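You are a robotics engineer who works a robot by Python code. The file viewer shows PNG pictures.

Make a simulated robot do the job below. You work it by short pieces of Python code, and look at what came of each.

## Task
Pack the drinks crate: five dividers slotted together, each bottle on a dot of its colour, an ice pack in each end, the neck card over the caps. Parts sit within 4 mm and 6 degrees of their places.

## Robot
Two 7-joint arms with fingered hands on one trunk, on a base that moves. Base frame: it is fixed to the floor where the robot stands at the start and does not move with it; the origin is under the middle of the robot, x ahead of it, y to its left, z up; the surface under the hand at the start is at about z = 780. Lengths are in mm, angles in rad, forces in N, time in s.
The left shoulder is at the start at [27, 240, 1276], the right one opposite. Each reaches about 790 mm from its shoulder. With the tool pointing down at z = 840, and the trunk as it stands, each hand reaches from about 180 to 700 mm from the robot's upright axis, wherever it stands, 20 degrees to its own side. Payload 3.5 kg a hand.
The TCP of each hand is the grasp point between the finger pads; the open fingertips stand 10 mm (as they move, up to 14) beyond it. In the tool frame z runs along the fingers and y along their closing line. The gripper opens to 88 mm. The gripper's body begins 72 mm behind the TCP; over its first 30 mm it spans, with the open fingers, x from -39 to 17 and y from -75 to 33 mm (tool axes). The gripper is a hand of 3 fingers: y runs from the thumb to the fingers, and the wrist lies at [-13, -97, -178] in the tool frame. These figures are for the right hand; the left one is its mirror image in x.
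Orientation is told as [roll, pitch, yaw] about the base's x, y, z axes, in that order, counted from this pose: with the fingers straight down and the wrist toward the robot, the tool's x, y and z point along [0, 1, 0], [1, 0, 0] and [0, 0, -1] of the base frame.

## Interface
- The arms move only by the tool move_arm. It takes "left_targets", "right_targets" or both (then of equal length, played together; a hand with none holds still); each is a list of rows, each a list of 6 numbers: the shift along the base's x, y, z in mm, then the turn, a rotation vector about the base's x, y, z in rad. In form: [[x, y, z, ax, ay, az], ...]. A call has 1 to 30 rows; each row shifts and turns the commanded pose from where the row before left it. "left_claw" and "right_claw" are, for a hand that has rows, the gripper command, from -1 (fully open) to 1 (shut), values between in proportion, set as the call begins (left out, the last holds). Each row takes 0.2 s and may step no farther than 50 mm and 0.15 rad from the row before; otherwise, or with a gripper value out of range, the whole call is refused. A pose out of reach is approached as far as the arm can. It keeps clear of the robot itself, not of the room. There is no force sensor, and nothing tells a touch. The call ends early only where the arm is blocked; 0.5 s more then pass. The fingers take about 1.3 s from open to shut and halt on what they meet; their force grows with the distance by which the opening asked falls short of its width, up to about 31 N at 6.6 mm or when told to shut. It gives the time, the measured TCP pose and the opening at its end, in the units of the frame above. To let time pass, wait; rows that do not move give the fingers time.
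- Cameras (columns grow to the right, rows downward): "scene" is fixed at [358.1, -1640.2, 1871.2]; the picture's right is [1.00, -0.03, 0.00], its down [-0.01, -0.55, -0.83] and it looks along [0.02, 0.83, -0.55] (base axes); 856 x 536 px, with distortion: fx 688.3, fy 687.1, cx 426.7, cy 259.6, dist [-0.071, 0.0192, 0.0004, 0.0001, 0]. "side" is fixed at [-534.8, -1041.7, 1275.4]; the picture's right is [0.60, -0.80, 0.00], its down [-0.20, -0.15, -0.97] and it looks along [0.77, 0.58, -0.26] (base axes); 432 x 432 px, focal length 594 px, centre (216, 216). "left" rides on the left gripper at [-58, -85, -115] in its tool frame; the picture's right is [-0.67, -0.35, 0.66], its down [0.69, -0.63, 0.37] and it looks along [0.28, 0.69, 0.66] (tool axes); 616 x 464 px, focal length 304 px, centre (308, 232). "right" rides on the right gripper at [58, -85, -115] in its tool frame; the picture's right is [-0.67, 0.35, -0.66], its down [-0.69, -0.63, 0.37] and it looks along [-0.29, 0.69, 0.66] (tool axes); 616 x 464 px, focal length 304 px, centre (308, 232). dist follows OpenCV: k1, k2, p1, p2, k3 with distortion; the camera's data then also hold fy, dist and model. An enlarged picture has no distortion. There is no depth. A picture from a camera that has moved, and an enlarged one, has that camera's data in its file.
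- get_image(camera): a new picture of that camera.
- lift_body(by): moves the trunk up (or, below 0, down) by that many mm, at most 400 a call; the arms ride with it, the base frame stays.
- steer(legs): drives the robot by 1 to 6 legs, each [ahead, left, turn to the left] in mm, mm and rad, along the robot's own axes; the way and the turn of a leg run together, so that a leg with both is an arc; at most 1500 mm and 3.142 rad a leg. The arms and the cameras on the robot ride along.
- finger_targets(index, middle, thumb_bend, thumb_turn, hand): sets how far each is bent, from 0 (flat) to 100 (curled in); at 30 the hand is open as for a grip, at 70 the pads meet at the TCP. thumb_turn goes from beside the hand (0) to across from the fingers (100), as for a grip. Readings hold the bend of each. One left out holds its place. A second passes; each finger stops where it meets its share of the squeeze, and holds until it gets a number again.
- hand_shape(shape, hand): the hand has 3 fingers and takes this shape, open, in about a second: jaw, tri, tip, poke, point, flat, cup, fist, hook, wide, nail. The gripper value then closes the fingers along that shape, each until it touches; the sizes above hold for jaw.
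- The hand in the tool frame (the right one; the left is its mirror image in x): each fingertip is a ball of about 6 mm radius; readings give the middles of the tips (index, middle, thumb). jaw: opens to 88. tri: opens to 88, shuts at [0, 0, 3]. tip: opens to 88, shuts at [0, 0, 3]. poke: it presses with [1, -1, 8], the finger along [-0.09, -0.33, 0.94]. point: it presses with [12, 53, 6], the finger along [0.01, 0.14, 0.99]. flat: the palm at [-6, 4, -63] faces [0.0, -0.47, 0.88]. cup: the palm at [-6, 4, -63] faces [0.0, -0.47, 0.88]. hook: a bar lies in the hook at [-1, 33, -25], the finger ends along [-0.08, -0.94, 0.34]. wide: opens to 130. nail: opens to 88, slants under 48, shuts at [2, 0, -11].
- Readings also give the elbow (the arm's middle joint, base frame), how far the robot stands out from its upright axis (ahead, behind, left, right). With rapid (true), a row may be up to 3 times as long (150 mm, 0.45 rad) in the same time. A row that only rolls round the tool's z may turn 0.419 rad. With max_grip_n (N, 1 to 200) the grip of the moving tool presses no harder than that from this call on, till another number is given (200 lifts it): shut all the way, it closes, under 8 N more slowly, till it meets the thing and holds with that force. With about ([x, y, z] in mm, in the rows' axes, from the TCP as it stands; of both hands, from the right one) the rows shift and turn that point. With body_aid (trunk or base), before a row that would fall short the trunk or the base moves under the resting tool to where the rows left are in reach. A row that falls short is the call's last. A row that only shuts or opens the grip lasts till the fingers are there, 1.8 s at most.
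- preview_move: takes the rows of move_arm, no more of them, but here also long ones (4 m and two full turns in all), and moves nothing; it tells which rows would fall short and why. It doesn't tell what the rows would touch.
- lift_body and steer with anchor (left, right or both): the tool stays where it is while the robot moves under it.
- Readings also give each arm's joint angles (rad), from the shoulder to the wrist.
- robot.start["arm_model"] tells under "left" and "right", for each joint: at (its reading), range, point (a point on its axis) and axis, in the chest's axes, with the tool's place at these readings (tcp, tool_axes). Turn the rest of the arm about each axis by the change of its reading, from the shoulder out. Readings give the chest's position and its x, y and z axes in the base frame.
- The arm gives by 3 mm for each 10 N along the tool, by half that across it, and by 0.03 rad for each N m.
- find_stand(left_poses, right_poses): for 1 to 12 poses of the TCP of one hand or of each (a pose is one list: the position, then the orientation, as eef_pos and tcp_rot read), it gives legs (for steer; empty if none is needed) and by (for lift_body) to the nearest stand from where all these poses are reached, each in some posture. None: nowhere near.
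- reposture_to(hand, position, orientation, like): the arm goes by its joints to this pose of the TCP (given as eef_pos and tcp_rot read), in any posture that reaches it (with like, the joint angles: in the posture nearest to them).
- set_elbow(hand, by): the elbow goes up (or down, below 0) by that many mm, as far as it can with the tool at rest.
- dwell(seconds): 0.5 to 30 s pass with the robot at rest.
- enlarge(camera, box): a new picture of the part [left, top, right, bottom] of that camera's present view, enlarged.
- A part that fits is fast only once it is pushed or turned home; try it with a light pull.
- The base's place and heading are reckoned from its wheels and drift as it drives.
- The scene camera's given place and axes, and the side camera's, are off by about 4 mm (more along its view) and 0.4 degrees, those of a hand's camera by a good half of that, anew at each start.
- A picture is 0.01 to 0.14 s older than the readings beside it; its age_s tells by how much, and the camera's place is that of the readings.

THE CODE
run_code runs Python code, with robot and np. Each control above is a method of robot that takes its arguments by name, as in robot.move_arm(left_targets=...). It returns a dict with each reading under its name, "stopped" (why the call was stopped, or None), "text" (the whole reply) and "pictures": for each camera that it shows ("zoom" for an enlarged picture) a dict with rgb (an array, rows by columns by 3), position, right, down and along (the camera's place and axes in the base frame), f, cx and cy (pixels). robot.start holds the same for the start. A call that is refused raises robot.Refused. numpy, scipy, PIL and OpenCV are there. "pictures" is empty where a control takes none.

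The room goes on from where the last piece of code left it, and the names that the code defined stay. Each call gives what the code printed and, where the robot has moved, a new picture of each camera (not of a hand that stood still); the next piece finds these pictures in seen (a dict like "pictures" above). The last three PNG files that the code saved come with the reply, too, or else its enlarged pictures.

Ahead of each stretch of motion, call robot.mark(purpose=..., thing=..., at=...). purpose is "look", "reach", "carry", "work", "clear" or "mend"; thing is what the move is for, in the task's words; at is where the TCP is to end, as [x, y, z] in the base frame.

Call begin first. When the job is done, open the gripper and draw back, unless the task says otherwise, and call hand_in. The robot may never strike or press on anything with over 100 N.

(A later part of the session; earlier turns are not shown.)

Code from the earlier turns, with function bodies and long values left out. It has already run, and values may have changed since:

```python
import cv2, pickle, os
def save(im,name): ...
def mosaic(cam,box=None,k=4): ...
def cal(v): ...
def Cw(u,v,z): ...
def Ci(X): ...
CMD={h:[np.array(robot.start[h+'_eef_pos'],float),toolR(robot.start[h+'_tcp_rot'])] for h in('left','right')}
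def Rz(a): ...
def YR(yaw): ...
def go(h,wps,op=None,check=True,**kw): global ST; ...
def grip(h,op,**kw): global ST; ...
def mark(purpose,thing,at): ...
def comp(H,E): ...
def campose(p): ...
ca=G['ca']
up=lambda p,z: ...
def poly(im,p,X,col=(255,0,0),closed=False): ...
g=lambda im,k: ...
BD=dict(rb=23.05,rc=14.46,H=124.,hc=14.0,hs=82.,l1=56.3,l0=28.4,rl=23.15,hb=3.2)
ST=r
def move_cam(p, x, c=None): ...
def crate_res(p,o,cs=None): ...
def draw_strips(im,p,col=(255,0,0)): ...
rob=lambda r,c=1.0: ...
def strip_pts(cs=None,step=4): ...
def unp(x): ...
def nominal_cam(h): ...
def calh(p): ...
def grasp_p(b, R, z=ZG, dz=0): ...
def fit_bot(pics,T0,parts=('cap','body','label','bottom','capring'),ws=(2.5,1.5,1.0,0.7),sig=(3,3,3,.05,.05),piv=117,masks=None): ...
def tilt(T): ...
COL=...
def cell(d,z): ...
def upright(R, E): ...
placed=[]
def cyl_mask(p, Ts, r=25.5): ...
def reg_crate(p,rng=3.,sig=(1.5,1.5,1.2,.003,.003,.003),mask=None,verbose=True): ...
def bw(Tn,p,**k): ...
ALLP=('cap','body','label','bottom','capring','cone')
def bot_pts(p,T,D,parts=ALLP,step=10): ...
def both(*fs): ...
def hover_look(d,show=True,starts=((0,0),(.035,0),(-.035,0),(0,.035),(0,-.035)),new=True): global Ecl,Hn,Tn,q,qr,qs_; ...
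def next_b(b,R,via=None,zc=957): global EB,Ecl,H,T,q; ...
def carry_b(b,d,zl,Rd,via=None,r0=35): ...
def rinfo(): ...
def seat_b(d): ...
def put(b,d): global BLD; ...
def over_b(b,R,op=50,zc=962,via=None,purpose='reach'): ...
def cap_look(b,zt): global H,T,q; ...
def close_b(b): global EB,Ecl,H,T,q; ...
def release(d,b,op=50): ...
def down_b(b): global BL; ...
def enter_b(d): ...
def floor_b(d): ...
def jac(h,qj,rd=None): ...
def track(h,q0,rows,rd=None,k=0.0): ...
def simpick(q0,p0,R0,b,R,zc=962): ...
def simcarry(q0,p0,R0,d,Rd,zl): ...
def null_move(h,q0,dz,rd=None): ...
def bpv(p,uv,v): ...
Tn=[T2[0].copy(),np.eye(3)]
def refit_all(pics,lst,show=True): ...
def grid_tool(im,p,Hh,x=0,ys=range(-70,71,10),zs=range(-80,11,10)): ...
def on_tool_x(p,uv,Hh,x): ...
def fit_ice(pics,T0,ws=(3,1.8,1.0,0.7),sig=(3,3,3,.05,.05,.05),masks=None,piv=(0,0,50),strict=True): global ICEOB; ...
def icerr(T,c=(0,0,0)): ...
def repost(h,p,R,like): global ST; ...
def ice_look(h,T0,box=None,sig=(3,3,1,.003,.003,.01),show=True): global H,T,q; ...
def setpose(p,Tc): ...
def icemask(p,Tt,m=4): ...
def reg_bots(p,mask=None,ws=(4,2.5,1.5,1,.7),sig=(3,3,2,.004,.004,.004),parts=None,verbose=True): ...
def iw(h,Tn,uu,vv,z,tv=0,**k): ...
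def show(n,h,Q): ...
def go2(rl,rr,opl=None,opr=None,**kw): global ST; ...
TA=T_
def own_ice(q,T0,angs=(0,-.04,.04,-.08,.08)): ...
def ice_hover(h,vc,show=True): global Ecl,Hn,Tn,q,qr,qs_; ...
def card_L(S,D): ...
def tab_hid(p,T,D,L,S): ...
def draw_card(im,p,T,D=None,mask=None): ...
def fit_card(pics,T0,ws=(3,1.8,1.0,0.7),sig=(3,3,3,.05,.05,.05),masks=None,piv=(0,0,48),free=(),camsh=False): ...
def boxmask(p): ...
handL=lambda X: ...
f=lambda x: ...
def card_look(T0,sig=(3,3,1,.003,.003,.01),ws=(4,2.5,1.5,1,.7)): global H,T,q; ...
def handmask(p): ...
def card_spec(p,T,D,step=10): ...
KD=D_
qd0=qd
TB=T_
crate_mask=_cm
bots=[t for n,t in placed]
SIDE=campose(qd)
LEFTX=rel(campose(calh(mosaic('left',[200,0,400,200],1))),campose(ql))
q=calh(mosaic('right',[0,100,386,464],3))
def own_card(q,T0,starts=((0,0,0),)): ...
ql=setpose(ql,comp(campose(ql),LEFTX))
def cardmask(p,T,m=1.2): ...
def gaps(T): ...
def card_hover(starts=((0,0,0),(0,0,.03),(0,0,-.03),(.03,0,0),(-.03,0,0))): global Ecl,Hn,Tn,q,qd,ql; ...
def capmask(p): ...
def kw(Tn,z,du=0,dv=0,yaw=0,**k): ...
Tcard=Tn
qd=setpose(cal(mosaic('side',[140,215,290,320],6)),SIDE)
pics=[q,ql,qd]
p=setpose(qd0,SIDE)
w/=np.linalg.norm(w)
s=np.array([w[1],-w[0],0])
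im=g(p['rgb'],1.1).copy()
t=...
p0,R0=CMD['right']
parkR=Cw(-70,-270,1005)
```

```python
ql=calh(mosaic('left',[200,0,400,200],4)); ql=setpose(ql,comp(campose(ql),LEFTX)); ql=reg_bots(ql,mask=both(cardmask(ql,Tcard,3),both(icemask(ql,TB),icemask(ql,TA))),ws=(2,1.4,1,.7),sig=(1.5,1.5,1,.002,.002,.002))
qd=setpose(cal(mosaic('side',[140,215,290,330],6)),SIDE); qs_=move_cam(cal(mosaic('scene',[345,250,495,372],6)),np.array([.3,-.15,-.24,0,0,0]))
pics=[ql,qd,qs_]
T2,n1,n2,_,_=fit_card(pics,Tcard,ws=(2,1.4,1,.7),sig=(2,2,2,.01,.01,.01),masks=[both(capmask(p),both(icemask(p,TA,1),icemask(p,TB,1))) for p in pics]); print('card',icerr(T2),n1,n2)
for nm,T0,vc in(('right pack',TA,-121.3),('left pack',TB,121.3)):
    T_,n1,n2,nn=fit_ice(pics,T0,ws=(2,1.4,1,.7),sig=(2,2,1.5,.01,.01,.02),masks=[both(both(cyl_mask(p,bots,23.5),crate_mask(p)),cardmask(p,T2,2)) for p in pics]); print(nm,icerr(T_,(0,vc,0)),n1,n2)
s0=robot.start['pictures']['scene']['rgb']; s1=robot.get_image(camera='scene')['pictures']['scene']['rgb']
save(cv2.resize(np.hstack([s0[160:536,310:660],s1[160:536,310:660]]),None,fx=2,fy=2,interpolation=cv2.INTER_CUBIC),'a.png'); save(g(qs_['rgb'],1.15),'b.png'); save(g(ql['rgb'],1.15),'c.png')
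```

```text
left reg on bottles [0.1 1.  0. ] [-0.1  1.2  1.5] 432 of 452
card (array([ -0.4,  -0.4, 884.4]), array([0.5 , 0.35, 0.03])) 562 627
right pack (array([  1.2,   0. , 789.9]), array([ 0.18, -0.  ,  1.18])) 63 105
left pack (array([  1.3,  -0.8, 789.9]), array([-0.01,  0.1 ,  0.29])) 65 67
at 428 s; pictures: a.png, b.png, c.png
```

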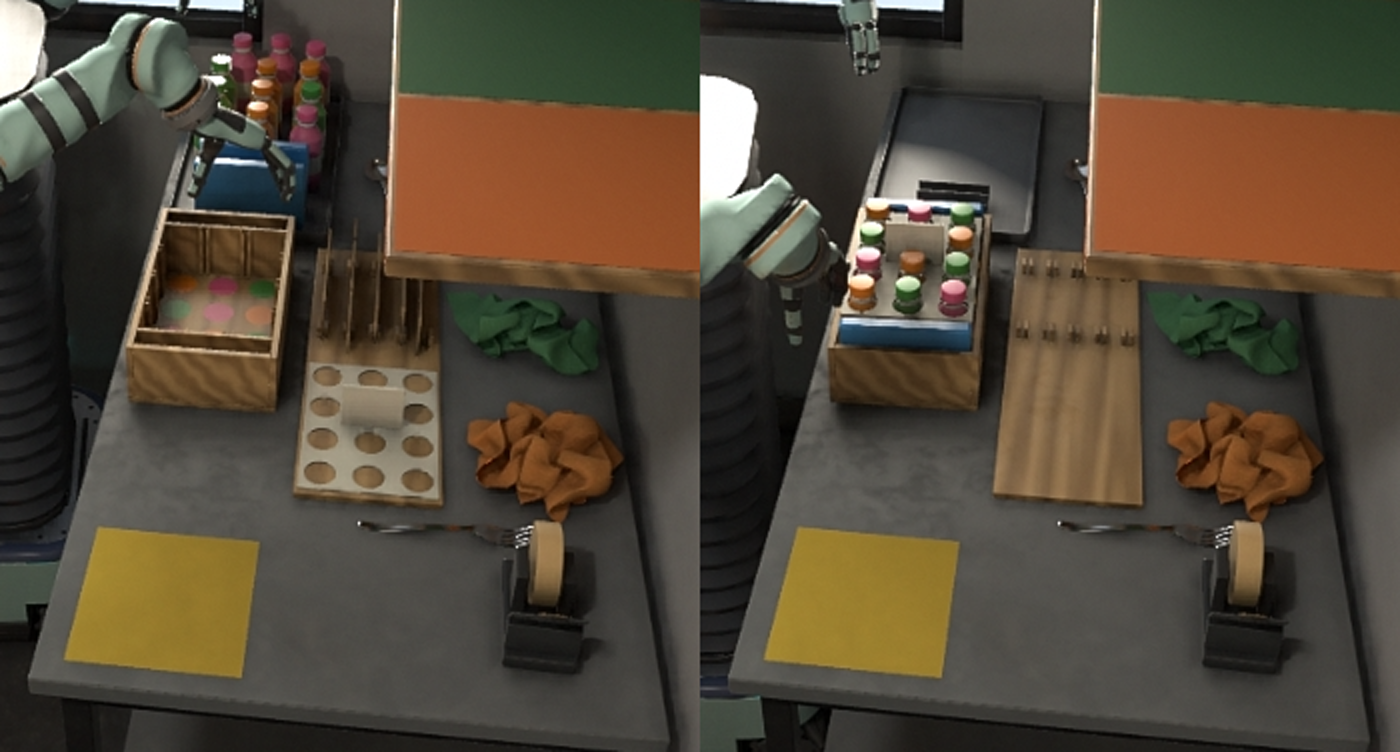

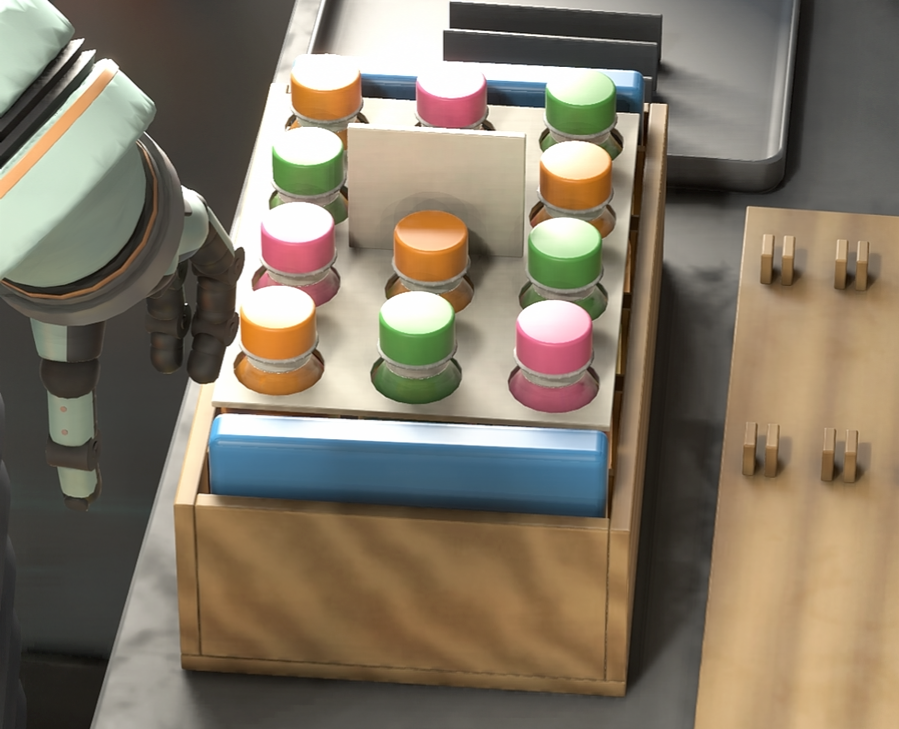

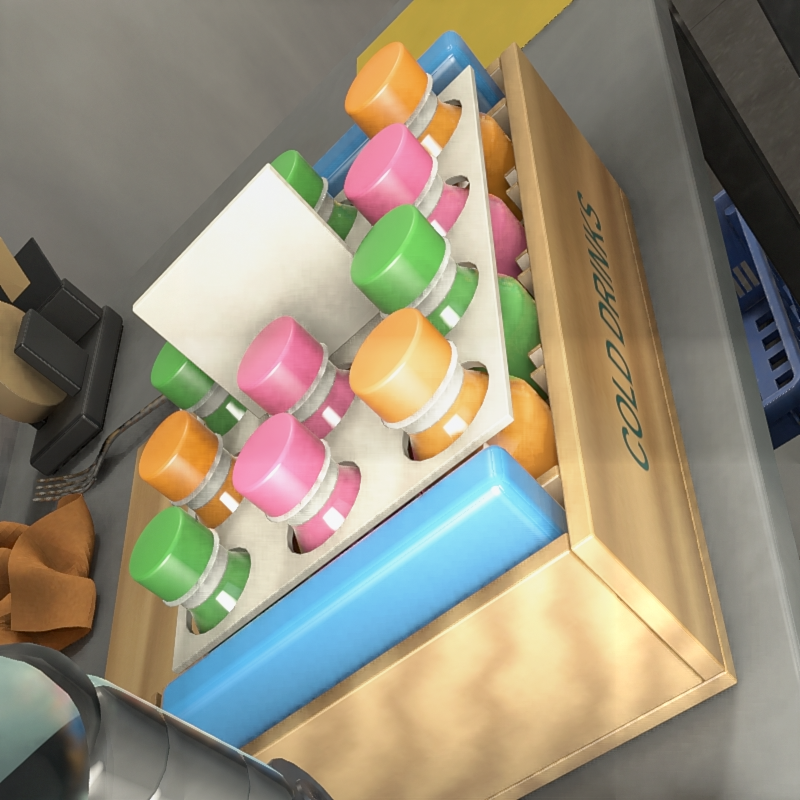

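Request:
hand_in()

```text
Handed in.
```

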